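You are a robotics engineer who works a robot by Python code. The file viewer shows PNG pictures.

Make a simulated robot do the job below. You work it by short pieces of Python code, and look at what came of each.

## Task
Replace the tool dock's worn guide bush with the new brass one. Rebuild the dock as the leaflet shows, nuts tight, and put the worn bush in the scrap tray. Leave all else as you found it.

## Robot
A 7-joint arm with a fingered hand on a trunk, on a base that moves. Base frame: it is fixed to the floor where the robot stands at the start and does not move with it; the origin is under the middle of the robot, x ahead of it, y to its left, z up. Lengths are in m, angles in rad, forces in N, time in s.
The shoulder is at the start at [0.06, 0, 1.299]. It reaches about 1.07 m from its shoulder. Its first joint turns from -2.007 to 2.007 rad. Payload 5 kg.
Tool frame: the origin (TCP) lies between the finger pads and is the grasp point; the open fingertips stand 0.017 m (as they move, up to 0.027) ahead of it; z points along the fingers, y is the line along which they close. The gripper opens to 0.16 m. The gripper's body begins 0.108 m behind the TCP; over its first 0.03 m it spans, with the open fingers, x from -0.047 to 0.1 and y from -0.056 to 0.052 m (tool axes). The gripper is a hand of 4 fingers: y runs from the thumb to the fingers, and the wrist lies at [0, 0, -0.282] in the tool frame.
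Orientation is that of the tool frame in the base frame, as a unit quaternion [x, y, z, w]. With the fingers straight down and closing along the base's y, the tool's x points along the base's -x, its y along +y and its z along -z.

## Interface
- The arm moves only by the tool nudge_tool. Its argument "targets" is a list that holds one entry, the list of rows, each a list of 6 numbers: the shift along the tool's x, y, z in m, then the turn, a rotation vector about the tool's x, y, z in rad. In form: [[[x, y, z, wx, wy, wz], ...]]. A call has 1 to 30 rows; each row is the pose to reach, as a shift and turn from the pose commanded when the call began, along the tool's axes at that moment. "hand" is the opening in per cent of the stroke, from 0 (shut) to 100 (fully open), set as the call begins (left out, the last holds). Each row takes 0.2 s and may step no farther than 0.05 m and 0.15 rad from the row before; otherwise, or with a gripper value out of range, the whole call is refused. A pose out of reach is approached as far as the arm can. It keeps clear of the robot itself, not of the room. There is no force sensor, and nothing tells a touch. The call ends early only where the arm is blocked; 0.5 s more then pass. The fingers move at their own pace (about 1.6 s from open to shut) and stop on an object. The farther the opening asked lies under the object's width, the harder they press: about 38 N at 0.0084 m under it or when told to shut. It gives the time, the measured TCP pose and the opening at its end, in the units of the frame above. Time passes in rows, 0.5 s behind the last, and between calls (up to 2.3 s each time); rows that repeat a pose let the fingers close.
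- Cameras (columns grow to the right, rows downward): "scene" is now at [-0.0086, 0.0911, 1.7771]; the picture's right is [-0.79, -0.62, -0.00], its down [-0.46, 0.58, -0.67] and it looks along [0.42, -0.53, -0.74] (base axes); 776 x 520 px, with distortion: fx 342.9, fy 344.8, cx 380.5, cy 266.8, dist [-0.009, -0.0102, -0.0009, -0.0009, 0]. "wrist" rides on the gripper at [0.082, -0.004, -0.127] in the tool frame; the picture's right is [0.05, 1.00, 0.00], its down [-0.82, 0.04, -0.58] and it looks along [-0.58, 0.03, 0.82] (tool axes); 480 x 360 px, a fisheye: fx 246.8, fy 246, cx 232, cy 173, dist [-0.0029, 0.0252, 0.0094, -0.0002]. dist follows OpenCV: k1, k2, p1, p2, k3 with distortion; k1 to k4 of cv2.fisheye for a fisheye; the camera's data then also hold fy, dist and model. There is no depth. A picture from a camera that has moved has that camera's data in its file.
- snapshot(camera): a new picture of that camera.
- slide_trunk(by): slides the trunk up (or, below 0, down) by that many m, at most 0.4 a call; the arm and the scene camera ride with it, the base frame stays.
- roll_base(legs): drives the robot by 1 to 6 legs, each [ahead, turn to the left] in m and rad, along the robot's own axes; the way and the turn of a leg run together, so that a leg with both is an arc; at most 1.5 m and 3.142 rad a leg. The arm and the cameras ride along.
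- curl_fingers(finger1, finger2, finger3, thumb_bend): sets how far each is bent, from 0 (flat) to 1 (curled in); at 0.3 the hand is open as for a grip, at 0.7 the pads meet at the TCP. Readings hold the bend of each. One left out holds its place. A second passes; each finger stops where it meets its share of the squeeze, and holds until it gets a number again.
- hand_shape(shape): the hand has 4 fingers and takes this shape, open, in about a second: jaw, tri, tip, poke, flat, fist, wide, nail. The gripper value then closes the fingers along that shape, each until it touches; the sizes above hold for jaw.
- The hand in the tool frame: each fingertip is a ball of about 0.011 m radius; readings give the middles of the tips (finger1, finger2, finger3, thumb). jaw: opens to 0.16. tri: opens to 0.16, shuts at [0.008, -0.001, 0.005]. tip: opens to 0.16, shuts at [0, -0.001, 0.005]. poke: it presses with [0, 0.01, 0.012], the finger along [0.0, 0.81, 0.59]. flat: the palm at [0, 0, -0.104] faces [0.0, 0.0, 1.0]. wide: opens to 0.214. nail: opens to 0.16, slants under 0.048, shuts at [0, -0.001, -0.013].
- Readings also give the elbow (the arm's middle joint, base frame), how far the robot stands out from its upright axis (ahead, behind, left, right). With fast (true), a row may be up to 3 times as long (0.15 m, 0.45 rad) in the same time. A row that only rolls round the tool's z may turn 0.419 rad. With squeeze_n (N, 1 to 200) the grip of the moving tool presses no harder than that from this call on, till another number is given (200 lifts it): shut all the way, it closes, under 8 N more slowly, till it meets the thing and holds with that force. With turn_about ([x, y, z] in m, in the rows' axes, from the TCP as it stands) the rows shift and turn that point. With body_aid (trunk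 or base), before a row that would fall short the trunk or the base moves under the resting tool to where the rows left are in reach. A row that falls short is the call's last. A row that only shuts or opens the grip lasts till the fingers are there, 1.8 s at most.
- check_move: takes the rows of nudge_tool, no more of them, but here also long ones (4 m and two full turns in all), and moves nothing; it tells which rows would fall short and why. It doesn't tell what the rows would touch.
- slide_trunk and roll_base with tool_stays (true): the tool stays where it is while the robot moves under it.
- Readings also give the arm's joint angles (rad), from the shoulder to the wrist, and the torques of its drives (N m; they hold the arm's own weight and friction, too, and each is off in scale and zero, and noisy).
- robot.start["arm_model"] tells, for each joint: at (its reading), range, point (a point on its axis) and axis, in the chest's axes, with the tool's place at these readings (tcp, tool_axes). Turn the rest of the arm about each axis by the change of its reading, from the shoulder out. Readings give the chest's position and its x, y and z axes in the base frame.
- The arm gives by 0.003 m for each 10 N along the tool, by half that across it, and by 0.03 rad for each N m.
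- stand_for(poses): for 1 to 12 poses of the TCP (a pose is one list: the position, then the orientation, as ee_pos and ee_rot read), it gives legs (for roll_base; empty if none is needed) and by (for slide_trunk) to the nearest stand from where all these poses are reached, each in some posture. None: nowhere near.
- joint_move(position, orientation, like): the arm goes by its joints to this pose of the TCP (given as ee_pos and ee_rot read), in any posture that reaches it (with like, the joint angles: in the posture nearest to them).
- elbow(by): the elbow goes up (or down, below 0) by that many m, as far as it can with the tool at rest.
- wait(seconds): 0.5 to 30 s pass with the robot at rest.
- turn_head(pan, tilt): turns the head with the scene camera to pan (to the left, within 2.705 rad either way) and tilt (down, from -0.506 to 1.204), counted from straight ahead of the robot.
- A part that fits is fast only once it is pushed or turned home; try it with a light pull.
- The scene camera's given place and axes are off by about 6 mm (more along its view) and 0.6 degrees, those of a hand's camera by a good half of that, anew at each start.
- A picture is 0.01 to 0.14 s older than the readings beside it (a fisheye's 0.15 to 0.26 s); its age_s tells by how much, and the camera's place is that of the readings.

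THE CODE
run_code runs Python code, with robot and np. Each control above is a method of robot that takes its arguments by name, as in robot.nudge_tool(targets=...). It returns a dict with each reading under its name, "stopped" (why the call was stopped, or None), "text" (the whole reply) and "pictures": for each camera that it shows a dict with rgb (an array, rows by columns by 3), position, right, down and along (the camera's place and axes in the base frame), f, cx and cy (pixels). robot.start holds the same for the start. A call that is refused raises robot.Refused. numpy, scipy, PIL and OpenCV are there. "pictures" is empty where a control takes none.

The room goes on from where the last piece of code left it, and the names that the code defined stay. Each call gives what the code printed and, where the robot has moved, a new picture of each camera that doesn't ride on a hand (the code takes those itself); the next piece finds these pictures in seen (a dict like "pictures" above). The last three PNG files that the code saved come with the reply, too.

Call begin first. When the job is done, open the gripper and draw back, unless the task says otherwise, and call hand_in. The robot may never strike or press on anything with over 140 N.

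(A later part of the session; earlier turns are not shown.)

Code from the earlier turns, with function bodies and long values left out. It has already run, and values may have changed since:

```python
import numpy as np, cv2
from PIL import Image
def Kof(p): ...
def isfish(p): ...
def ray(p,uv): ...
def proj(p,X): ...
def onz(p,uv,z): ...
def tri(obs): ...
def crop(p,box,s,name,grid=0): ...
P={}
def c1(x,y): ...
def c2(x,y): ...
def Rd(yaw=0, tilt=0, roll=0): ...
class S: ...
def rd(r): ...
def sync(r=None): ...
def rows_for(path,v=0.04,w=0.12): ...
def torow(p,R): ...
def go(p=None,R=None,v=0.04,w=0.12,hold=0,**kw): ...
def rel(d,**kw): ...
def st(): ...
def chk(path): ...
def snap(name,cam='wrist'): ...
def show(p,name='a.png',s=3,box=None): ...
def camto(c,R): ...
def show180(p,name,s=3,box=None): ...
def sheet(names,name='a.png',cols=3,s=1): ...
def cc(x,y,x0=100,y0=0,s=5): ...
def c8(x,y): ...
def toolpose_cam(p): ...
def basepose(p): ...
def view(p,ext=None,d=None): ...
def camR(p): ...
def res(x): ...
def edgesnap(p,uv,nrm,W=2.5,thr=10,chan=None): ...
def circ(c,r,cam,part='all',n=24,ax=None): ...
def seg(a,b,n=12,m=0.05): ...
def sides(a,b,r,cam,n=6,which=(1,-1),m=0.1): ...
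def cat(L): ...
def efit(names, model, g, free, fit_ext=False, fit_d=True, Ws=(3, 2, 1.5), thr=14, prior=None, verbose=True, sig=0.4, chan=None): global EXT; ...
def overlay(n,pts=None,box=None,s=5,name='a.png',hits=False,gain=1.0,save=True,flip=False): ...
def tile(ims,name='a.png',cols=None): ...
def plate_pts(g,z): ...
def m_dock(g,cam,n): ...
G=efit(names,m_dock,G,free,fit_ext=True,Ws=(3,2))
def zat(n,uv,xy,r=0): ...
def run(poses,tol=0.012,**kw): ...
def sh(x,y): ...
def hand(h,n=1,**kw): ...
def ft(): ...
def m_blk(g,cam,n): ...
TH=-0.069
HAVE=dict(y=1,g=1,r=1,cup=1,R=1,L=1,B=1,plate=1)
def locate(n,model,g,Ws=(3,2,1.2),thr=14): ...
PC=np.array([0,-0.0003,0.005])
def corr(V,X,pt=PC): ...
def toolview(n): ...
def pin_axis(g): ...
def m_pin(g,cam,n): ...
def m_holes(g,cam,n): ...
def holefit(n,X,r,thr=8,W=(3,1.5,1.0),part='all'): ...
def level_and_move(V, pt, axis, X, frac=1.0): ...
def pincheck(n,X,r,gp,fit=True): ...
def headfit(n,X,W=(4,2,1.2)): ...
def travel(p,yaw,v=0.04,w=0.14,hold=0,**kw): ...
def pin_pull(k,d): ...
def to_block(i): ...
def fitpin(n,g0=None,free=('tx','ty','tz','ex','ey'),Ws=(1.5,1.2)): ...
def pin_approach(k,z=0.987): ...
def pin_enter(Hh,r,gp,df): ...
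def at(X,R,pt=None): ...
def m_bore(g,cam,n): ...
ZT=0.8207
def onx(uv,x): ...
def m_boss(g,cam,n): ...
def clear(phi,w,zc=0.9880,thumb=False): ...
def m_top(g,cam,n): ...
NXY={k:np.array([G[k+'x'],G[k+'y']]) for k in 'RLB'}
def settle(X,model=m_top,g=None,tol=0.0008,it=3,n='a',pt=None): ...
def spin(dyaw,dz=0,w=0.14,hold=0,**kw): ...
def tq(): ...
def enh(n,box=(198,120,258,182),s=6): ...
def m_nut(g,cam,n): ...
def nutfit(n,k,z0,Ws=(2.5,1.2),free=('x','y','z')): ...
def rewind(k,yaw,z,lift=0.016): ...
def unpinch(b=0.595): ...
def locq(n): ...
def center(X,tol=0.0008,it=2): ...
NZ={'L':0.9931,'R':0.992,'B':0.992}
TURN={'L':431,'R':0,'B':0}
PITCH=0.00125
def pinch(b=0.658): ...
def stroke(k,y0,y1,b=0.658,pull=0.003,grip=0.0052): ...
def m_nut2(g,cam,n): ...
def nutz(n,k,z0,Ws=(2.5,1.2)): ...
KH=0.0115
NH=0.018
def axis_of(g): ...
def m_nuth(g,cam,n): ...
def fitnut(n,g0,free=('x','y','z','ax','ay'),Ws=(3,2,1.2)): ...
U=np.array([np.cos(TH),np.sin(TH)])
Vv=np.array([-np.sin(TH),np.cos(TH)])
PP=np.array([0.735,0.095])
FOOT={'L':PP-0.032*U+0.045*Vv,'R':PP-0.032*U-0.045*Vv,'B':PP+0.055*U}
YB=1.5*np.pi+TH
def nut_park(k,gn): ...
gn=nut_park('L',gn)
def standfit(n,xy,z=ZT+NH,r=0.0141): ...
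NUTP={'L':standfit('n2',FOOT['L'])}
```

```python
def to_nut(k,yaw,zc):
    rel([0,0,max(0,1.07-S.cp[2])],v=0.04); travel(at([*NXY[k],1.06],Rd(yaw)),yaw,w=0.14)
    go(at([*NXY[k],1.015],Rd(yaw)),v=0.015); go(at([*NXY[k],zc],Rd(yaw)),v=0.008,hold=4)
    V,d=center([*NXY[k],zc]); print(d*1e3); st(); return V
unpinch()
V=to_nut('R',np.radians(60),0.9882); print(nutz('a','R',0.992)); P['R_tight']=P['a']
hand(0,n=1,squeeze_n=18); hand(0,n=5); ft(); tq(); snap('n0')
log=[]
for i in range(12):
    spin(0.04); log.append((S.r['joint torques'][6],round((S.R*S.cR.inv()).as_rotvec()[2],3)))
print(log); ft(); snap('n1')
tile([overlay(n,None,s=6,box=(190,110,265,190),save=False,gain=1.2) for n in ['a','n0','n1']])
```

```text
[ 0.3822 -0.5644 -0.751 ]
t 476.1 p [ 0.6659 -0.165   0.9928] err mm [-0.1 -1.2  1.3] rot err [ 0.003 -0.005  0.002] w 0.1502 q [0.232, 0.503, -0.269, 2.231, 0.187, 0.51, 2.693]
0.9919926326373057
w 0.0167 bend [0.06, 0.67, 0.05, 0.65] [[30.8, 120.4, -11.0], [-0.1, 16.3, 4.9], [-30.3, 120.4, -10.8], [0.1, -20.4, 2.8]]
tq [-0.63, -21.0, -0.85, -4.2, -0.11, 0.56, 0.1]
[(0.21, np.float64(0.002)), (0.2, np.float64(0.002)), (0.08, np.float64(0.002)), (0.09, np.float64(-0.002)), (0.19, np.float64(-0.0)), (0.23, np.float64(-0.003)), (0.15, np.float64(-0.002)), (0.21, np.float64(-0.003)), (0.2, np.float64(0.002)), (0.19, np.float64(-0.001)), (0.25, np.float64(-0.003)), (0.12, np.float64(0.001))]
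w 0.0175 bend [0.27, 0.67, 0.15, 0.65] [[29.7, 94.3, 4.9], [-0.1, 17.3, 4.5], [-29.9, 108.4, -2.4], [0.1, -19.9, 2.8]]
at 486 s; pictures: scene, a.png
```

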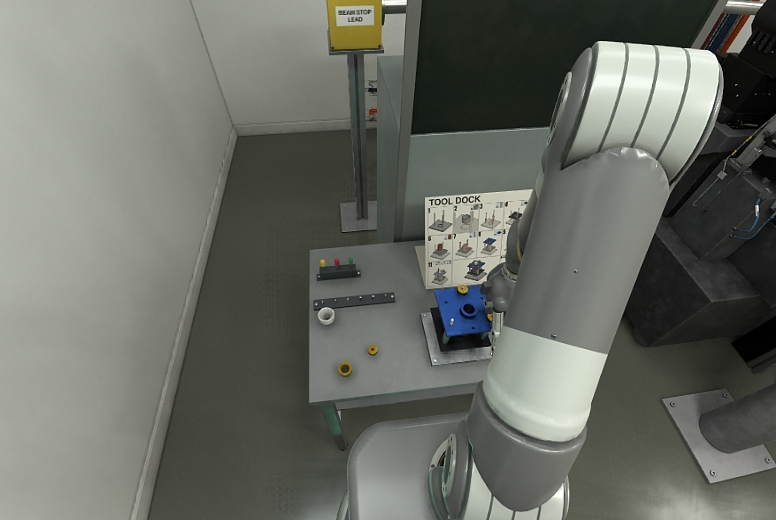

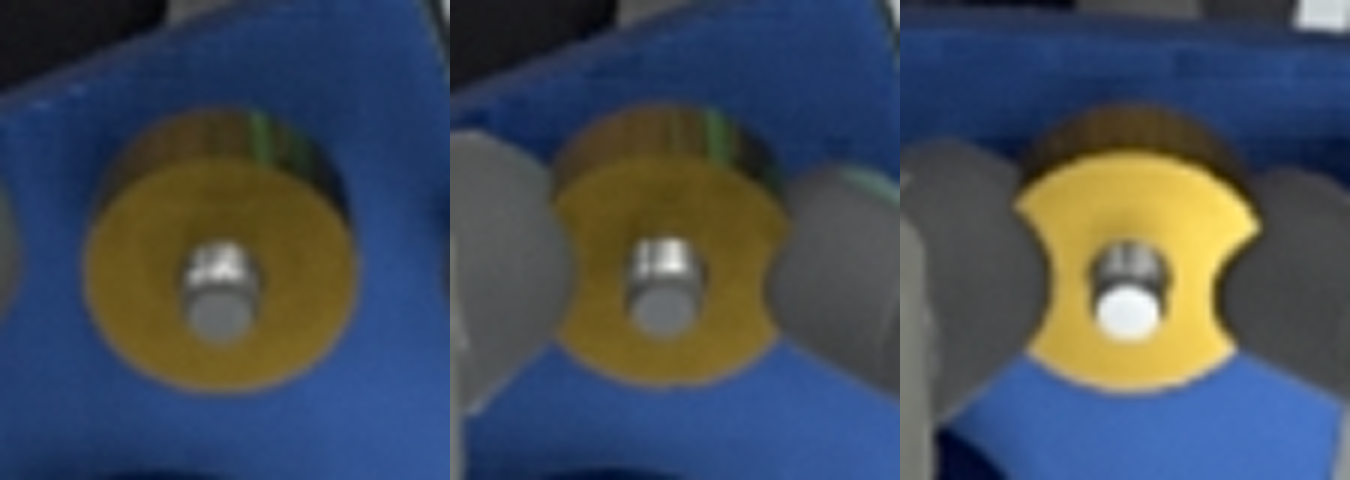

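```python
spin(np.radians(260)-S.yaw,dz=0.0007,w=0.14,hold=2); tq(); st(); TURN['R']=200
hand(26,n=4,squeeze_n=12); run([(S.cp,S.cR)]*2); snap('n1'); locq('n1'); NZ['R']=nutz('n1','R',0.9925); print(NZ['R'])
HAVE['R']=2; unpinch()
for i in range(2):
    free_=stroke('R',60,290,b=0.660,pull=0)
    print(S.r['joint angles'])
tile([overlay(n,None,s=6,box=(190,110,265,190),save=False,gain=1.2) for n in ['R_tight','a','n1']])
```

```text
tq [-0.78, -16.48, 4.37, -4.14, 0.12, -0.06, 0.04]
t 491.6 p [ 0.6647 -0.166   0.9933] err mm [-1.9 -2.   1.1] rot err [ 0.004 -0.002  0.003] w 0.0166 q [0.969, 0.562, 0.548, 2.224, -0.754, 0.586, -0.009]
0.9923689274316392
R turn 430 z 992.5 -> 992.5 pull 992.5 tq [-0.82, 0.24, 0.31] off [ 0.3 -0.7 -0.9]
[1.066, 0.592, 0.663, 2.232, -0.881, 0.62, -0.438]
R turn 660 z 992.6 -> 992.8 pull 992.8 tq [-0.23, -1.08, 0.11] off [ 0.   0.  -0.7]
[1.061, 0.595, 0.658, 2.225, -0.888, 0.623, -0.429]
at 527 s; pictures: scene, a.png
```

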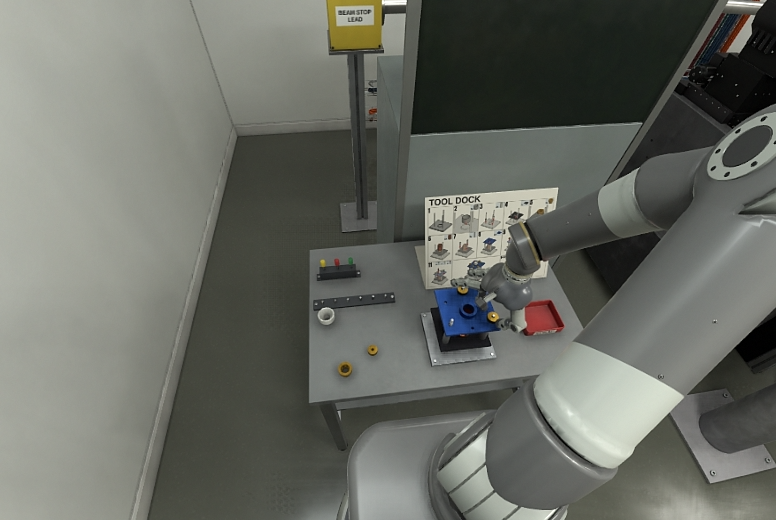

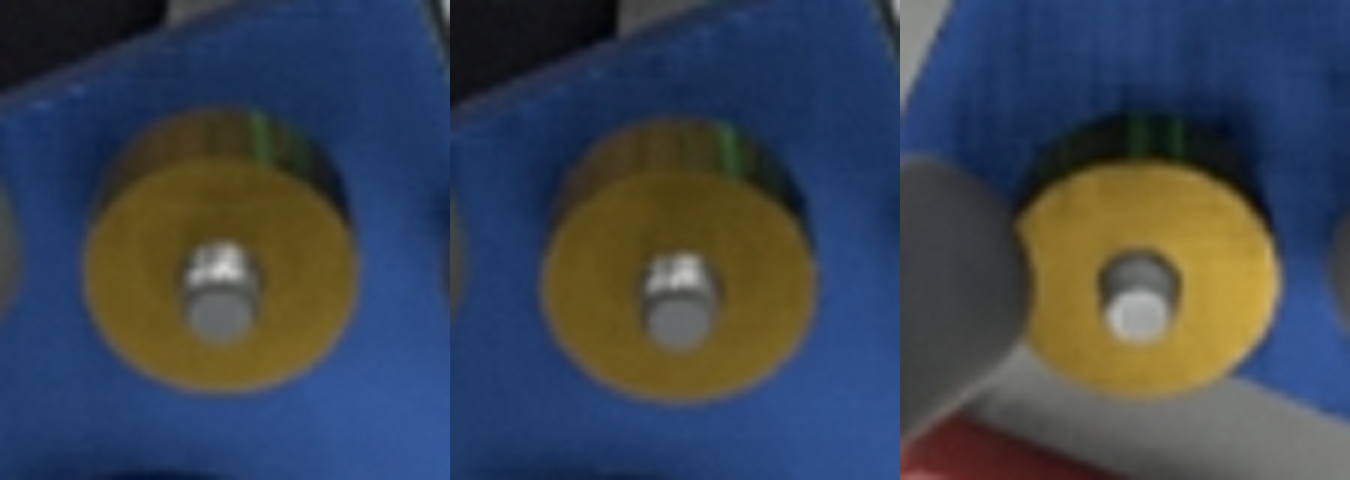

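```python
ZMIN=0.9892
def stroke2(k,y0,y1,sq=12,pull=0,grip=0.005):
    zc=max(NZ[k]-grip,ZMIN)
    rewind(k,np.radians(y0),zc); V,d=center([*NXY[k],zc]); z0=nutz('a',k,NZ[k])
    hand(0,n=1,squeeze_n=sq); hand(0,n=3); w0=S.r['width']
    spin(np.radians(y1-y0),dz=PITCH*(y1-y0)/360,w=0.2,hold=2); t=S.r['joint torques']; TURN[k]+=y1-y0
    snap('n1'); locq('n1'); z1=nutz('n1',k,z0+PITCH*(y1-y0)/360); z2=z1
    if pull:
        rel([0,0,pull],v=0.0015,hold=3); snap('n2'); locq('n2'); z2=nutz('n2',k,z1+pull/2,Ws=(3,1.5,1.2))
    print(k,'turn',TURN[k],'z %.1f -> %.1f pull %.1f'%(z0*1e3,z1*1e3,z2*1e3),'tq',t[4:],'off',np.round(d*1e3,1),'w',w0,S.r['width'],'q',S.r['joint angles'][0],S.r['joint angles'][6])
    NZ[k]=z1
    if z2-z1>0.0014: return True
    hand(26,n=3); return False
hand(26,n=2); TURN['R']=240
for i in range(3): stroke2('R',55,262)
tile([overlay(n,None,s=6,box=(190,110,265,190),save=False,gain=1.2) for n in ['R_tight','a','n1']])
```

```text
R turn 447 z 992.8 -> 993.5 pull 993.5 tq [0.42, -0.38, 0.11] off [-0.3 -0.2 -0.3] w 0.0225 0.0226 q 0.925 -0.059
R turn 654 z 993.6 -> 994.1 pull 994.1 tq [0.34, -0.33, 0.09] off [-0.  -0.8  0.1] w 0.0231 0.0217 q 0.915 -0.091
R turn 861 z 994.3 -> 995.0 pull 995.0 tq [0.39, 0.75, 0.19] off [ 0.7  0.3 -0.3] w 0.0222 0.0224 q 0.909 -0.087
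at 574 s; pictures: scene, a.png
```

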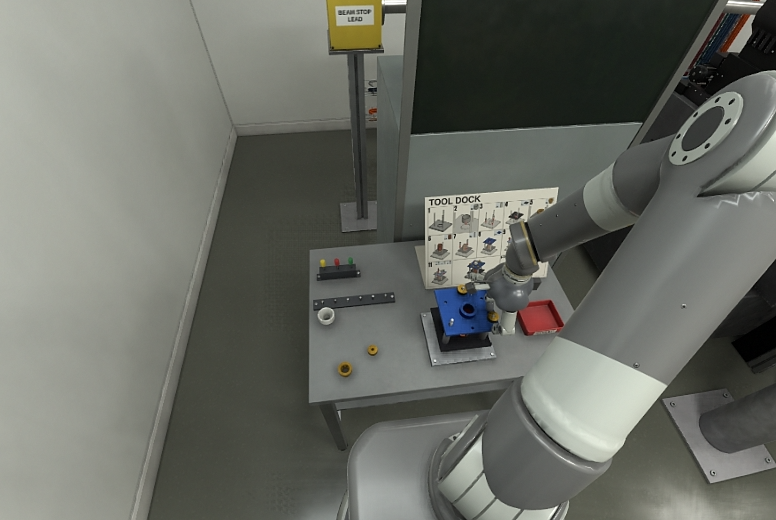

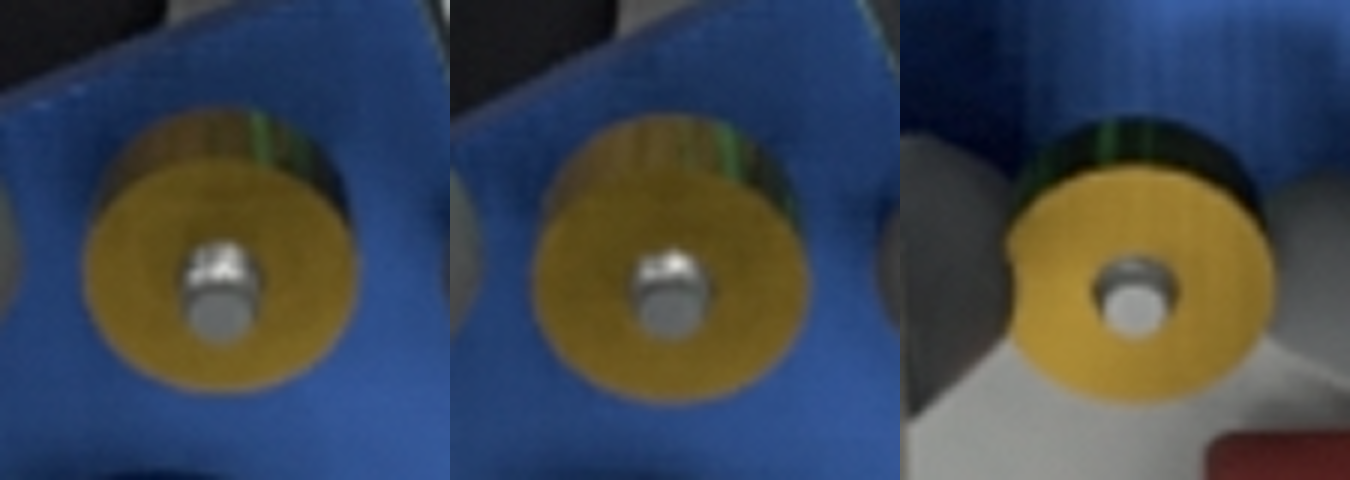

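```python
for i in range(6):
    free_=stroke2('R',55,262,pull=0.003 if NZ['R']>0.9960 else 0)
    if free_: break
tile([overlay(n,None,s=6,box=(190,110,265,190),save=False,gain=1.2) for n in ['a','n1','n2']])
```

```text
R turn 1068 z 995.0 -> 995.7 pull 995.7 tq [0.49, -0.44, 0.21] off [-1.1 -0.4 -0.2] w 0.0239 0.024 q 0.929 -0.07
R turn 1275 z 995.8 -> 998.2 pull 998.2 tq [0.39, -0.2, 0.19] off [-0.6 -0.3  0.1] w 0.0248 0.0231 q 0.922 -0.079
R turn 1482 z 995.4 -> 994.0 pull 998.6 tq [0.51, -0.37, 0.11] off [-0.8 -0.1  0.3] w 0.0224 0.0222 q 0.923 -0.106
at 621 s; pictures: scene, a.png
```

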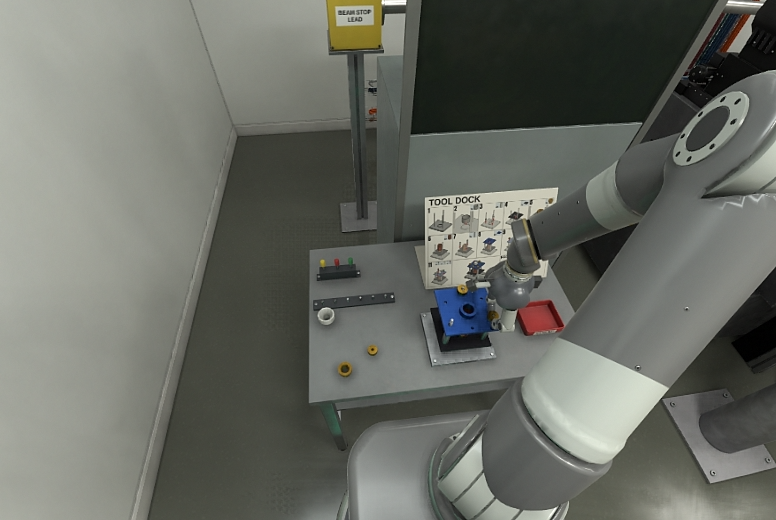

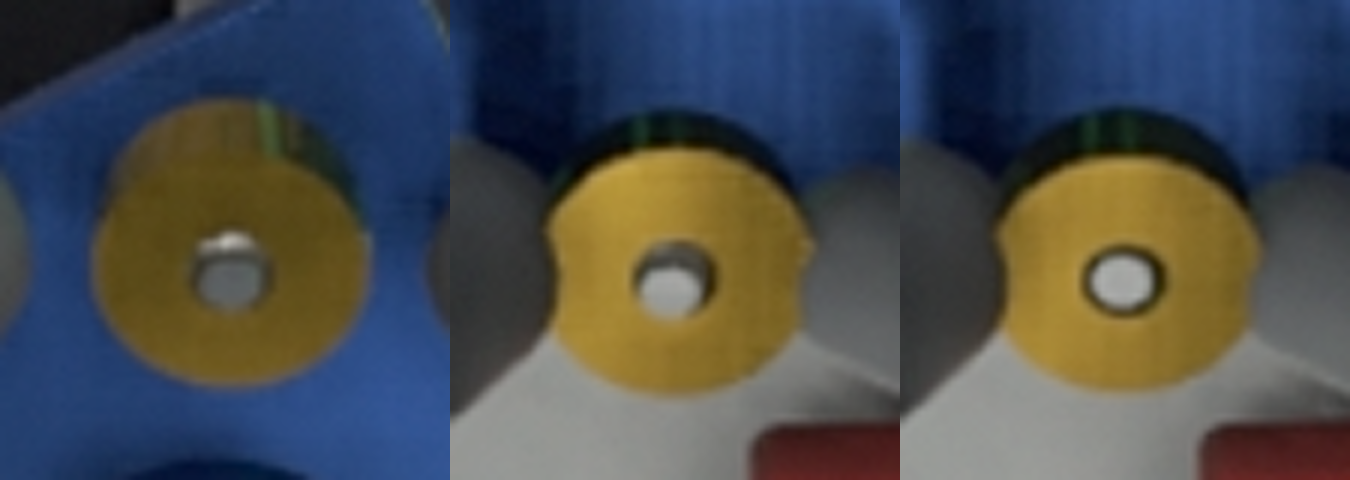

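```python
def nut_lift(k):
    rel([0,0,0.022],v=0.003,hold=2); tq(); ft(); snap('n2')
    rel([0,0,0.022],v=0.005,hold=3); HAVE[k]=0; snap(k+'_off'); V=locate(k+'_off',m_top,G)
    gn=fitnut(k+'_off',dict(x=0,y=0.0,z=0.0,ax=0,ay=0.0,rb=0.0041),Ws=(5,3,2,1.2)); print(axis_of(gn))
    tile([overlay('n2',None,s=6,box=(180,80,280,190),save=False,gain=1.2),overlay(k+'_off_T',m_nuth(gn,view(P[k+'_off_T'])['position'],0)[0],s=6,box=(180,80,280,190),save=False,gain=1.2)])
    return gn
gn=nut_lift('R')
```

```text
tq [-0.96, -19.3, 4.06, -6.38, 0.0, 0.07, 0.2]
w 0.0226 bend [0.27, 0.66, 0.28, 0.63] [[30.7, 95.2, 5.3], [0.5, 18.1, 5.9], [-30.1, 94.1, 4.5], [0.1, -25.1, 3.1]]
R_off hits 101 d [ 0.  -0.8  0.5 -0.6  1.8  2.3] true-cmd mm [-1.6  0.5  1.5] rot [ 1.7 -1.3 -0.9]
n [52] rms 0.39 x=0.5(0.2) y=-0.8(0.1) z=2.1(0.4) ax=-3.6(0.9) ay=-1.3(1.3)
[-0.0359 -0.0129  0.9993]
at 625 s; pictures: scene, a.png
```

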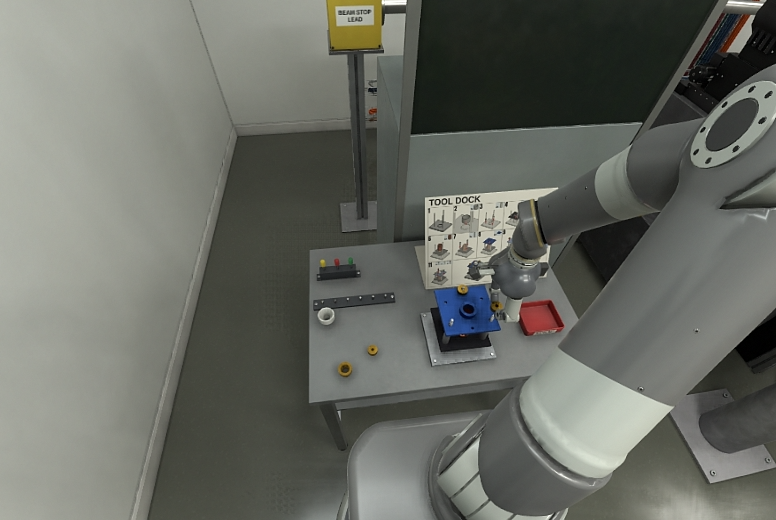

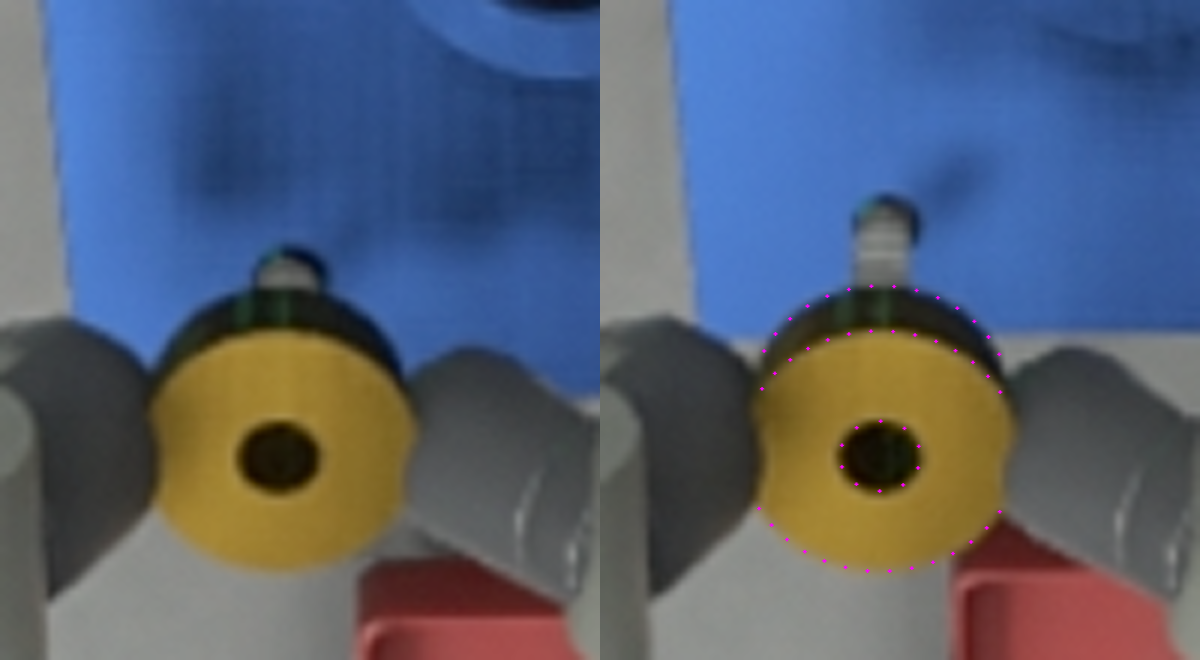

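```python
gn=nut_park('R',gn)
def nut_release(k):
    hand(27,n=3); snap('n1'); rel([0,0,0.03],v=0.008,hold=3); snap('n2'); st(); NUTP[k]=standfit('n2',FOOT[k])
    tile([overlay(n,None,s=4,box=(170,80,300,200),save=False,gain=1.2) for n in ['a','n1','n2']])
nut_release('R')
```

```text
n [52] rms 0.37 x=1.0(0.2) y=-0.8(0.1) z=0.9(0.4) ax=-3.2(0.9) ay=-1.1(1.2)
bottom [0.7022 0.0516 0.831 ] tips [0.8332 0.832 ]
tq [-0.32, -23.61, 2.38, -2.8, -0.03, -0.2, 0.22]
t 633.8 p [0.7032 0.0491 0.8398] err mm [-0.7 -0.9 -0.7] rot err [ 0.001 -0.004  0.001] w 0.0219 q [0.063, 0.876, 0.115, 2.206, -0.901, 0.094, 0.846]
tq [-0.13, -24.23, 2.08, -2.58, -0.11, -0.06, 0.16]
t 637.0 p [0.7043 0.049  0.8695] err mm [ 0.4 -1.  -1. ] rot err [ 0.001 -0.004  0.001] w 0.044 q [0.159, 0.806, 0.216, 2.238, -0.974, 0.188, 0.848]
n [24] rms 0.43 x=702.0(0.1) y=48.6(0.4) z=836.3(0.8)
at 637 s; pictures: scene, a.png
```

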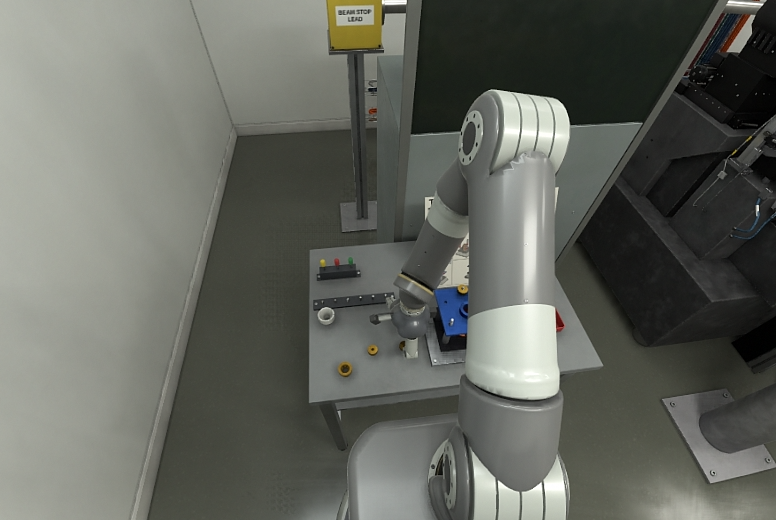

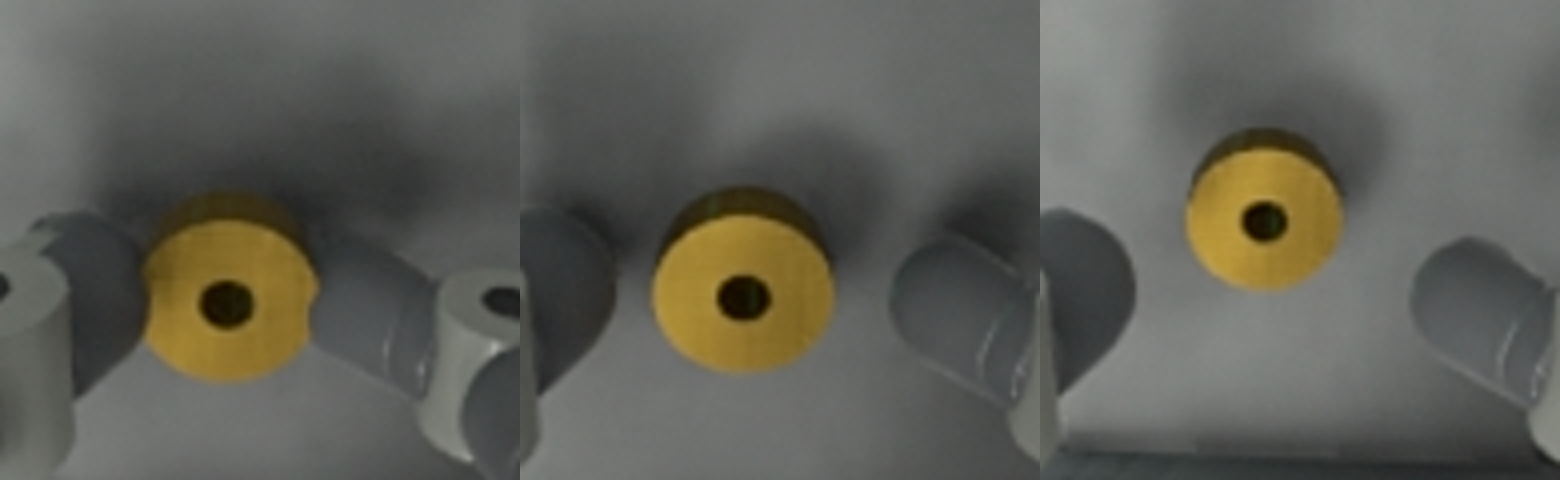

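```python
def nutz(n,k,z0,Ws=(2.5,1.2)):
    g0=dict(x=NXY[k][0],y=NXY[k][1],z=z0,r=0.0141,rr=0.0029)
    g=efit([n],m_nut,g0,['x','y','z'],fit_d=False,Ws=Ws,verbose=False)
    P[n]['g']=g; return g['z']
hand(26,n=1); V=to_nut('B',np.radians(150),ZMIN); print(nutz('a','B',0.992)); P['B_tight']=P['a']; HAVE['B']=2
stroke2('B',150,382,sq=18)
for i in range(4): stroke2('B',150,382)
tile([overlay(n,None,s=6,box=(190,110,265,190),save=False,gain=1.2) for n in ['B_tight','a','n1']])
```

```text
[-0.2063  0.0037 -0.507 ]
t 646.1 p [ 0.7622 -0.1169  0.9937] err mm [-1.1  0.4  0.7] rot err [-0.001 -0.002 -0.002] w 0.0422 q [0.466, 0.597, 0.213, 2.021, -0.389, 0.634, 1.756]
0.991881606062855
B turn 232 z 992.0 -> 992.2 pull 992.2 tq [-0.94, -0.22, 0.15] off [ 0.3  0.3 -0.2] w 0.0186 0.0175 q 1.031 -1.812
B turn 464 z 992.9 -> 993.4 pull 993.4 tq [-0.39, -0.71, 0.12] off [-0.2  0.7 -0.3] w 0.0238 0.023 q 1.028 -1.81
B turn 696 z 993.5 -> 994.0 pull 994.0 tq [-0.46, -0.92, 0.08] off [-0.3  0.3  0.1] w 0.0236 0.022 q 1.037 -1.805
B turn 928 z 994.3 -> 994.9 pull 994.9 tq [0.47, -0.08, 0.22] off [ 0.2 -0.2 -0.9] w 0.0233 0.0211 q 1.033 -1.798
B turn 1160 z 995.3 -> 995.8 pull 995.8 tq [-0.3, -0.81, 0.16] off [-0.7  0.5 -0.2] w 0.0216 0.0206 q 1.04 -1.803
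at 728 s; pictures: scene, a.png
```

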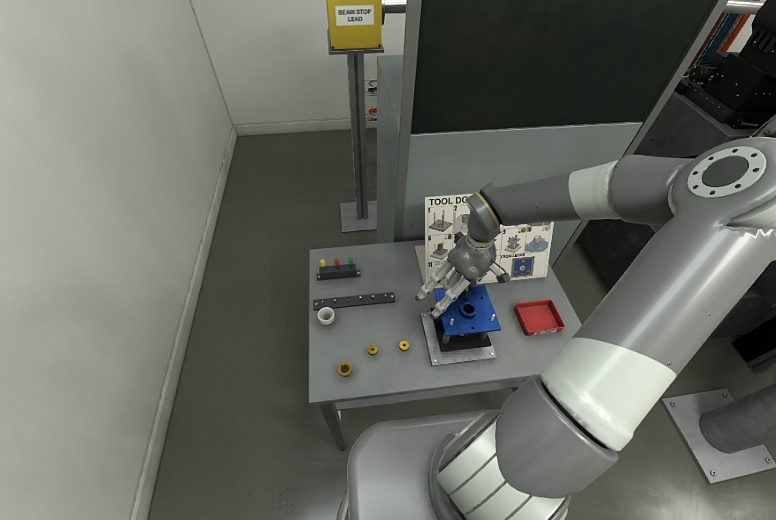

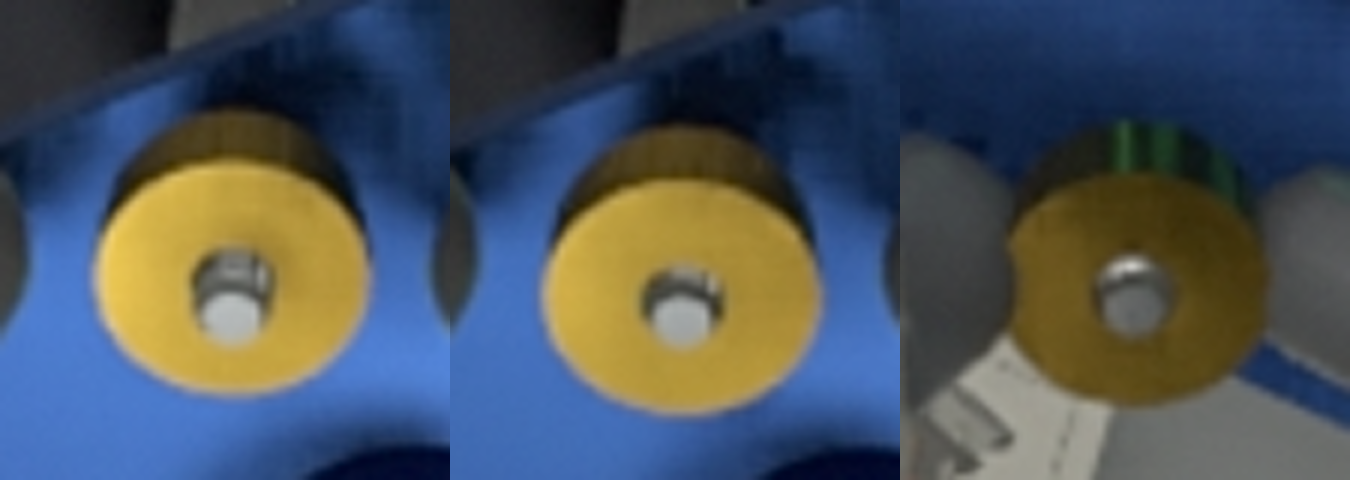

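```python
for i in range(2):
    free_=stroke2('B',150,382,pull=0.003)
    if free_: break
tile([overlay(n,None,s=6,box=(190,110,265,190),save=False,gain=1.2) for n in ['a','n1','n2']])
```

```text
B turn 1392 z 996.0 -> 996.8 pull 996.8 tq [0.31, -0.98, 0.12] off [-1.2 -0.1  0. ] w 0.0229 0.0211 q 1.045 -1.803
B turn 1624 z 997.2 -> 998.3 pull 1001.1 tq [-0.23, -0.47, 0.13] off [0.3 0.2 0.2] w 0.0221 0.0218 q 1.045 -1.801
at 762 s; pictures: scene, a.png
```

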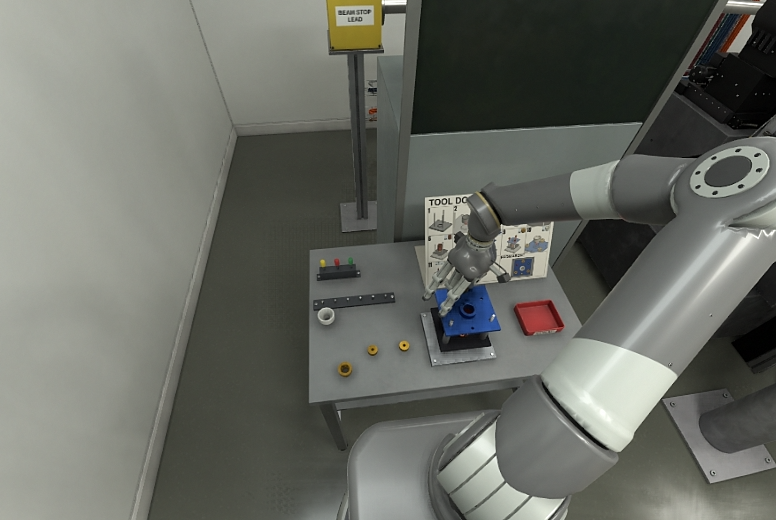

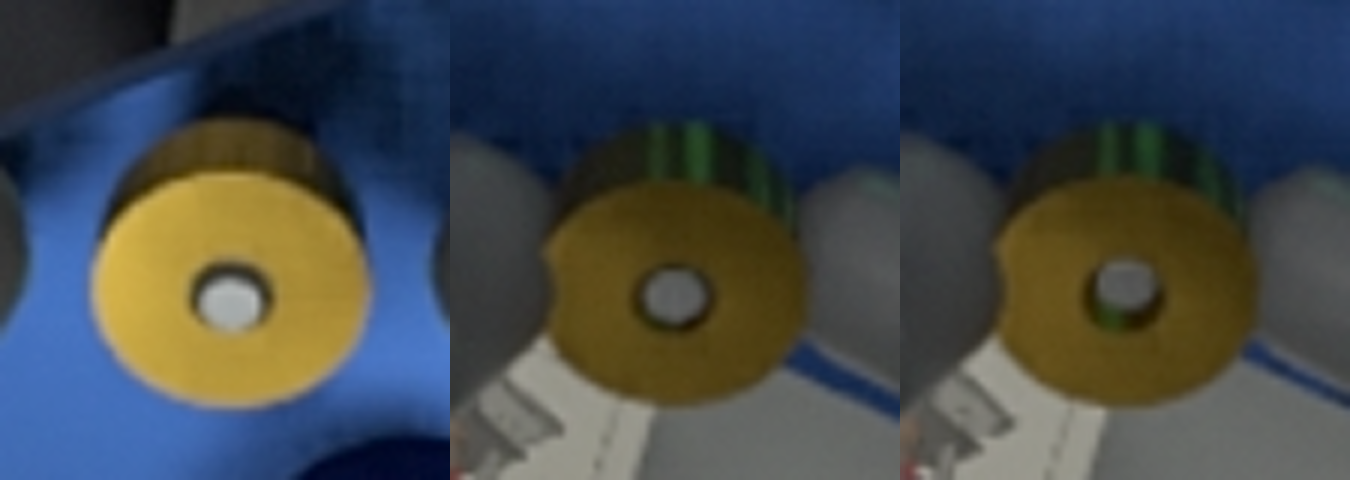

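```python
gn=nut_lift('B'); Image.open('a.png').save('w.png')
assert abs(gn['y'])<0.004 and S.r['width']>0.015
def nut_park(k,gn,yaw=YB):
    travel([S.cp[0],S.cp[1],1.07],S.yaw,v=0.02); travel([*FOOT[k],1.07],yaw,v=0.025); go([*FOOT[k],0.90],v=0.025,hold=2)
    snap('a'); gn=fitnut('a',gn); a=axis_of(gn); bot=np.array([gn['x'],gn['y'],gn['z']])+a*NH
    V=view(P['a']); p,R=level_and_move(V,bot,a,[*FOOT[k],ZT+0.012],frac=0.6); go(p,R,v=0.012,w=0.04,hold=3)
    snap('a'); V=view(P['a']); b=V['tp']+V['tR'].apply(bot); tips=V['tp']+V['tR'].apply(np.array(S.r['fingertips'])); print('bottom',b,'tips',tips[:,2]-[0.011,0.011,0.011,0.013]); tq()
    rel([0,0,ZT+0.0003-b[2]],v=0.002,hold=3); st(); tq(); snap('n1')
    return gn
gn=nut_park('B',gn,2*np.pi+TH); nut_release('B')
```

```text
tq [-0.82, -21.28, 9.74, -6.54, 0.06, 0.01, 0.05]
w 0.0211 bend [0.27, 0.65, 0.26, 0.64] [[29.9, 95.2, 3.3], [-0.2, 19.9, 6.8], [-29.5, 95.5, 4.0], [-0.2, -23.5, 3.6]]
B_off hits 81 d [-0.4 -0.9 -0.2 -1.1 -0.6  1.1] true-cmd mm [-1.  -1.8  1. ] rot [-1.  -1.3 -0.5]
n [52] rms 0.41 x=-1.1(0.3) y=0.0(0.1) z=0.5(0.5) ax=2.8(0.9) ay=-2.3(1.3)
[ 0.0282 -0.0228  0.9993]
n [51] rms 0.37 x=-0.7(0.3) y=0.1(0.1) z=-0.4(0.4) ax=2.5(0.9) ay=-2.4(1.2)
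bottom [0.7879 0.0906 0.8302] tips [0.8347 0.8303 0.8349 0.8308]
tq [-0.09, -24.91, 9.17, -3.37, -0.08, -0.09, 0.16]
t 774.6 p [0.7876 0.0906 0.8398] err mm [ 0.4 -1.3  0.8] rot err [ 0.001 -0.     0.003] w 0.0211 q [0.403, 1.087, 0.634, 1.96, -1.457, 0.649, -0.595]
tq [0.74, -25.14, 8.98, -3.16, -0.02, -0.1, 0.09]
t 777.7 p [0.7858 0.0915 0.8692] err mm [-1.4 -0.4  0.2] rot err [ 0.003 -0.     0.003] w 0.0434 q [0.428, 1.026, 0.674, 1.993, -1.405, 0.679, -0.641]
n [23] rms 0.30 x=787.5(0.4) y=89.9(0.1) z=837.5(0.8)
at 778 s; pictures: scene, w.png, a.png
```

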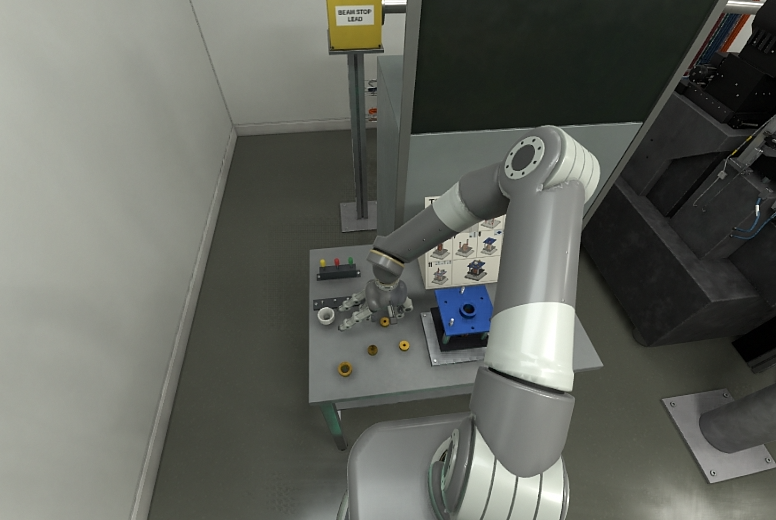

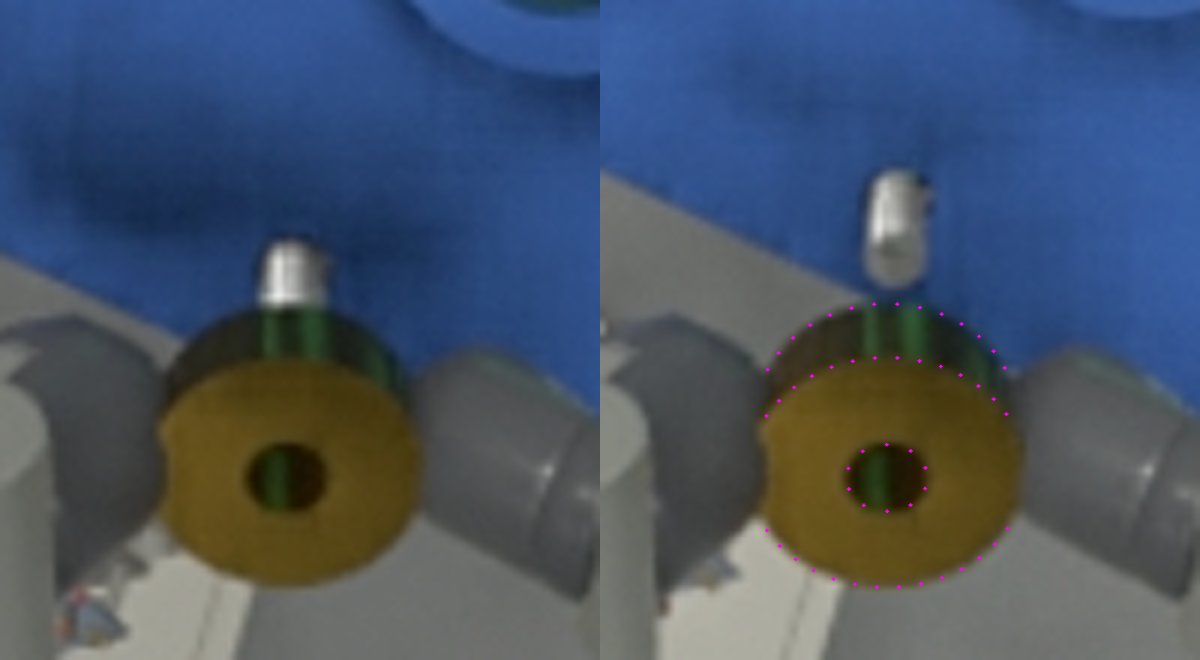

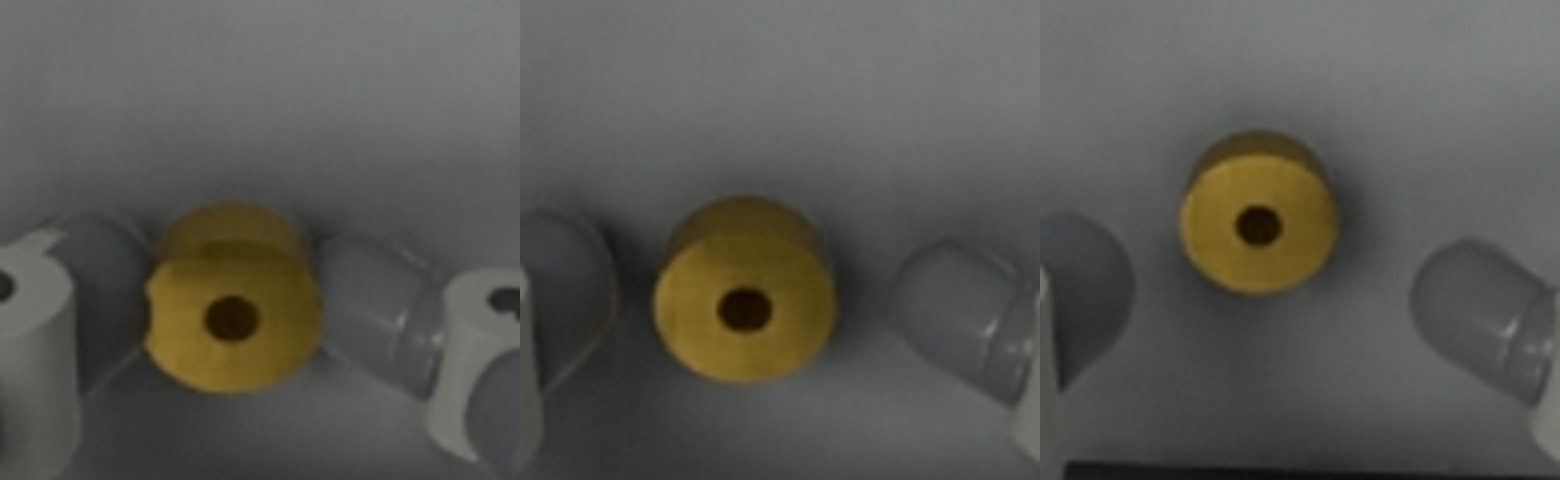

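```python
rel([0,0,0.2]); travel([0.74,0.0,1.10],YB); rd(robot.elbow(by=0.2)); st(); print(S.r['elbow'])
rd(robot.hand_shape(shape='jaw')); ft()
PCEN=np.array([G['cx'],G['cy']])+U*(G['pb']-G['pf'])/2+Vv*(G['pl']-G['pr'])/2; print(PCEN)
RB=Rd(YB)
travel(at([*PCEN,1.06],RB),YB); go(at([*PCEN,1.01],RB),v=0.012,hold=4); snap('pl0'); V=locate('pl0',m_top,G); print(corr(V,[*PCEN,1.01],PC)*1e3)
def m_rodholes(g,cam,n):
    return cat([circ([*NXY[k],G['pz']],g['r'],cam,(-1.4,1.4),8) for k in 'RLB'])
efit(['pl0'],m_rodholes,dict(r=0.005),['r'],fit_d=False,Ws=(2,1.2))
overlay('pl0',m_top(G,V['position'],'pl0')[0],s=4,box=(60,20,420,260))
```

```text
t 783.6 p [0.7386 0.0015 1.0987] err mm [-1.4  1.5 -1.3] rot err [ 0.003 -0.003  0.002] w 0.0437 q [0.34, 0.29, 0.326, 2.161, -0.353, 0.824, -0.155]
[0.4518, 0.0063, 1.6525]
w 0.1591 bend [0.29, 0.32, 0.29, 0.32] [[30.1, 91.3, 5.8], [0.4, 87.2, 7.4], [-30.5, 92.6, 6.1], [0.0, -89.7, 4.6]]
[ 0.709  -0.1141]
pl0 hits 107 d [-1.2  0.7 -0.6  1.3  1.1  2.5] true-cmd mm [-2.7 -0.8  2.2] rot [ 2.4 -2.   5.3]
[ 2.7315  0.7689 -2.1684]
n [18] rms 0.53 r=4.9(0.1)
at 788 s; pictures: scene, a.png
```

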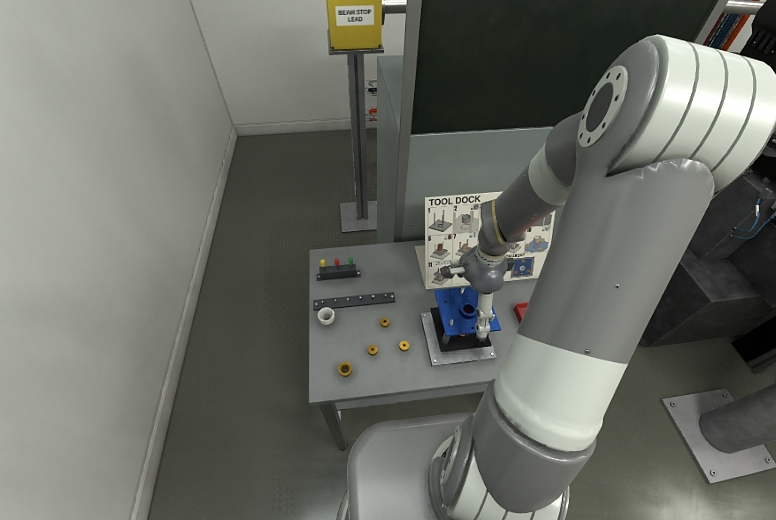

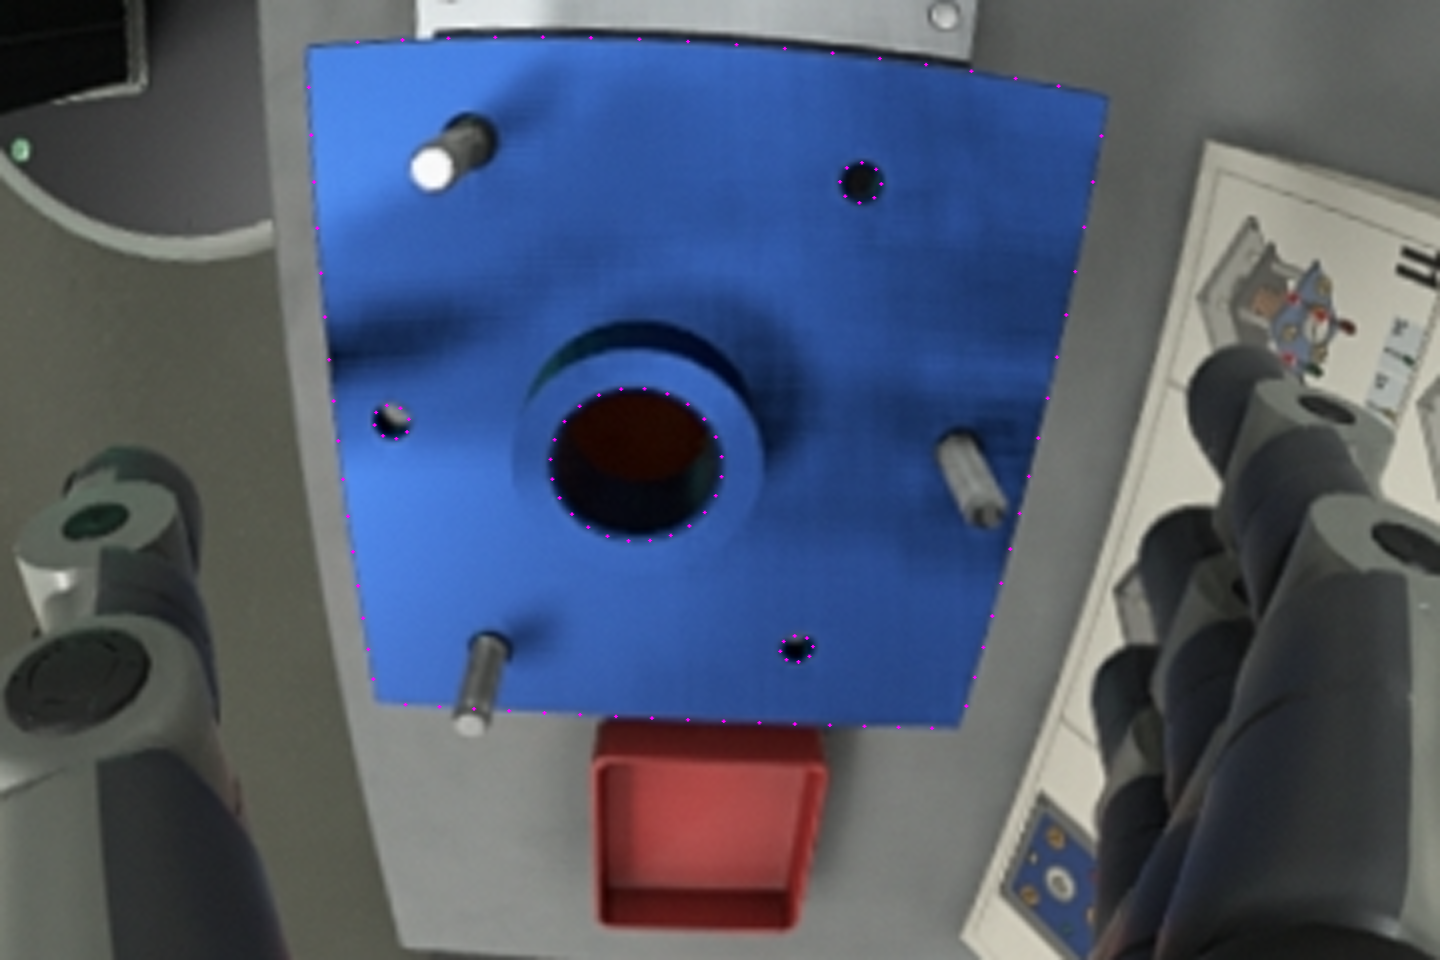

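```python
ZP=0.9712
rel([0.002,0.0006,0]); go(S.cp+[0,0,ZP-1.01-0.001],v=0.008,hold=4); V,d=center([*PCEN,ZP],it=3); print(d*1e3); st(); ft(); tq()
print((V['tR']*RB.inv()).as_rotvec())
hand(0,n=1,squeeze_n=24); ft(); hand(0,n=6); ft(); tq(); st(); snap('pl1'); V=locate('pl1',m_top,G); print(corr(V,[*PCEN,ZP],PC)*1e3)
overlay('pl1',m_top(G,V['position'],'pl1')[0],s=4,box=(60,20,420,280))
```

```text
[ 0.5986 -0.0449  0.5509]
t 790.3 p [ 0.7095 -0.1133  0.976 ] err mm [-1.8  0.3  0.8] rot err [ 0.003 -0.003  0.002] w 0.1597 q [0.475, 0.56, 0.175, 2.176, -0.346, 0.485, -0.264]
w 0.1597 bend [0.3, 0.3, 0.3, 0.25] [[30.1, 91.3, 5.8], [0.1, 91.2, 5.5], [-29.5, 91.1, 5.9], [-0.3, -92.9, 4.5]]
tq [-0.58, -21.89, 1.79, -6.83, 0.0, -0.13, 0.2]
[ 0.0013 -0.0024  0.0054]
w 0.1331 bend [0.37, 0.37, 0.37, 0.36] [[29.7, 75.6, 6.9], [0.3, 75.8, 6.5], [-30.4, 75.5, 7.3], [-0.5, -78.9, 5.2]]
w 0.1313 bend [0.38, 0.38, 0.38, 0.37] [[29.4, 74.8, 6.0], [0.8, 75.4, 5.3], [-30.1, 75.3, 7.2], [-0.5, -78.9, 5.2]]
tq [-0.44, -21.51, 2.06, -5.93, -0.07, 0.21, 0.06]
t 793.4 p [ 0.7099 -0.1133  0.9759] err mm [-1.4  0.3  0.7] rot err [ 0.003 -0.003  0.002] w 0.1313 q [0.475, 0.562, 0.175, 2.175, -0.346, 0.487, -0.264]
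pl1 hits 93 d [-0.2 -1.  -0.1  0.2  0.2  2.3] true-cmd mm [-1.4 -0.3  0.6] rot [ 1.9 -2.8  4.6]
[-0.6423 -0.2893  0.372 ]
at 793 s; pictures: scene, a.png
```

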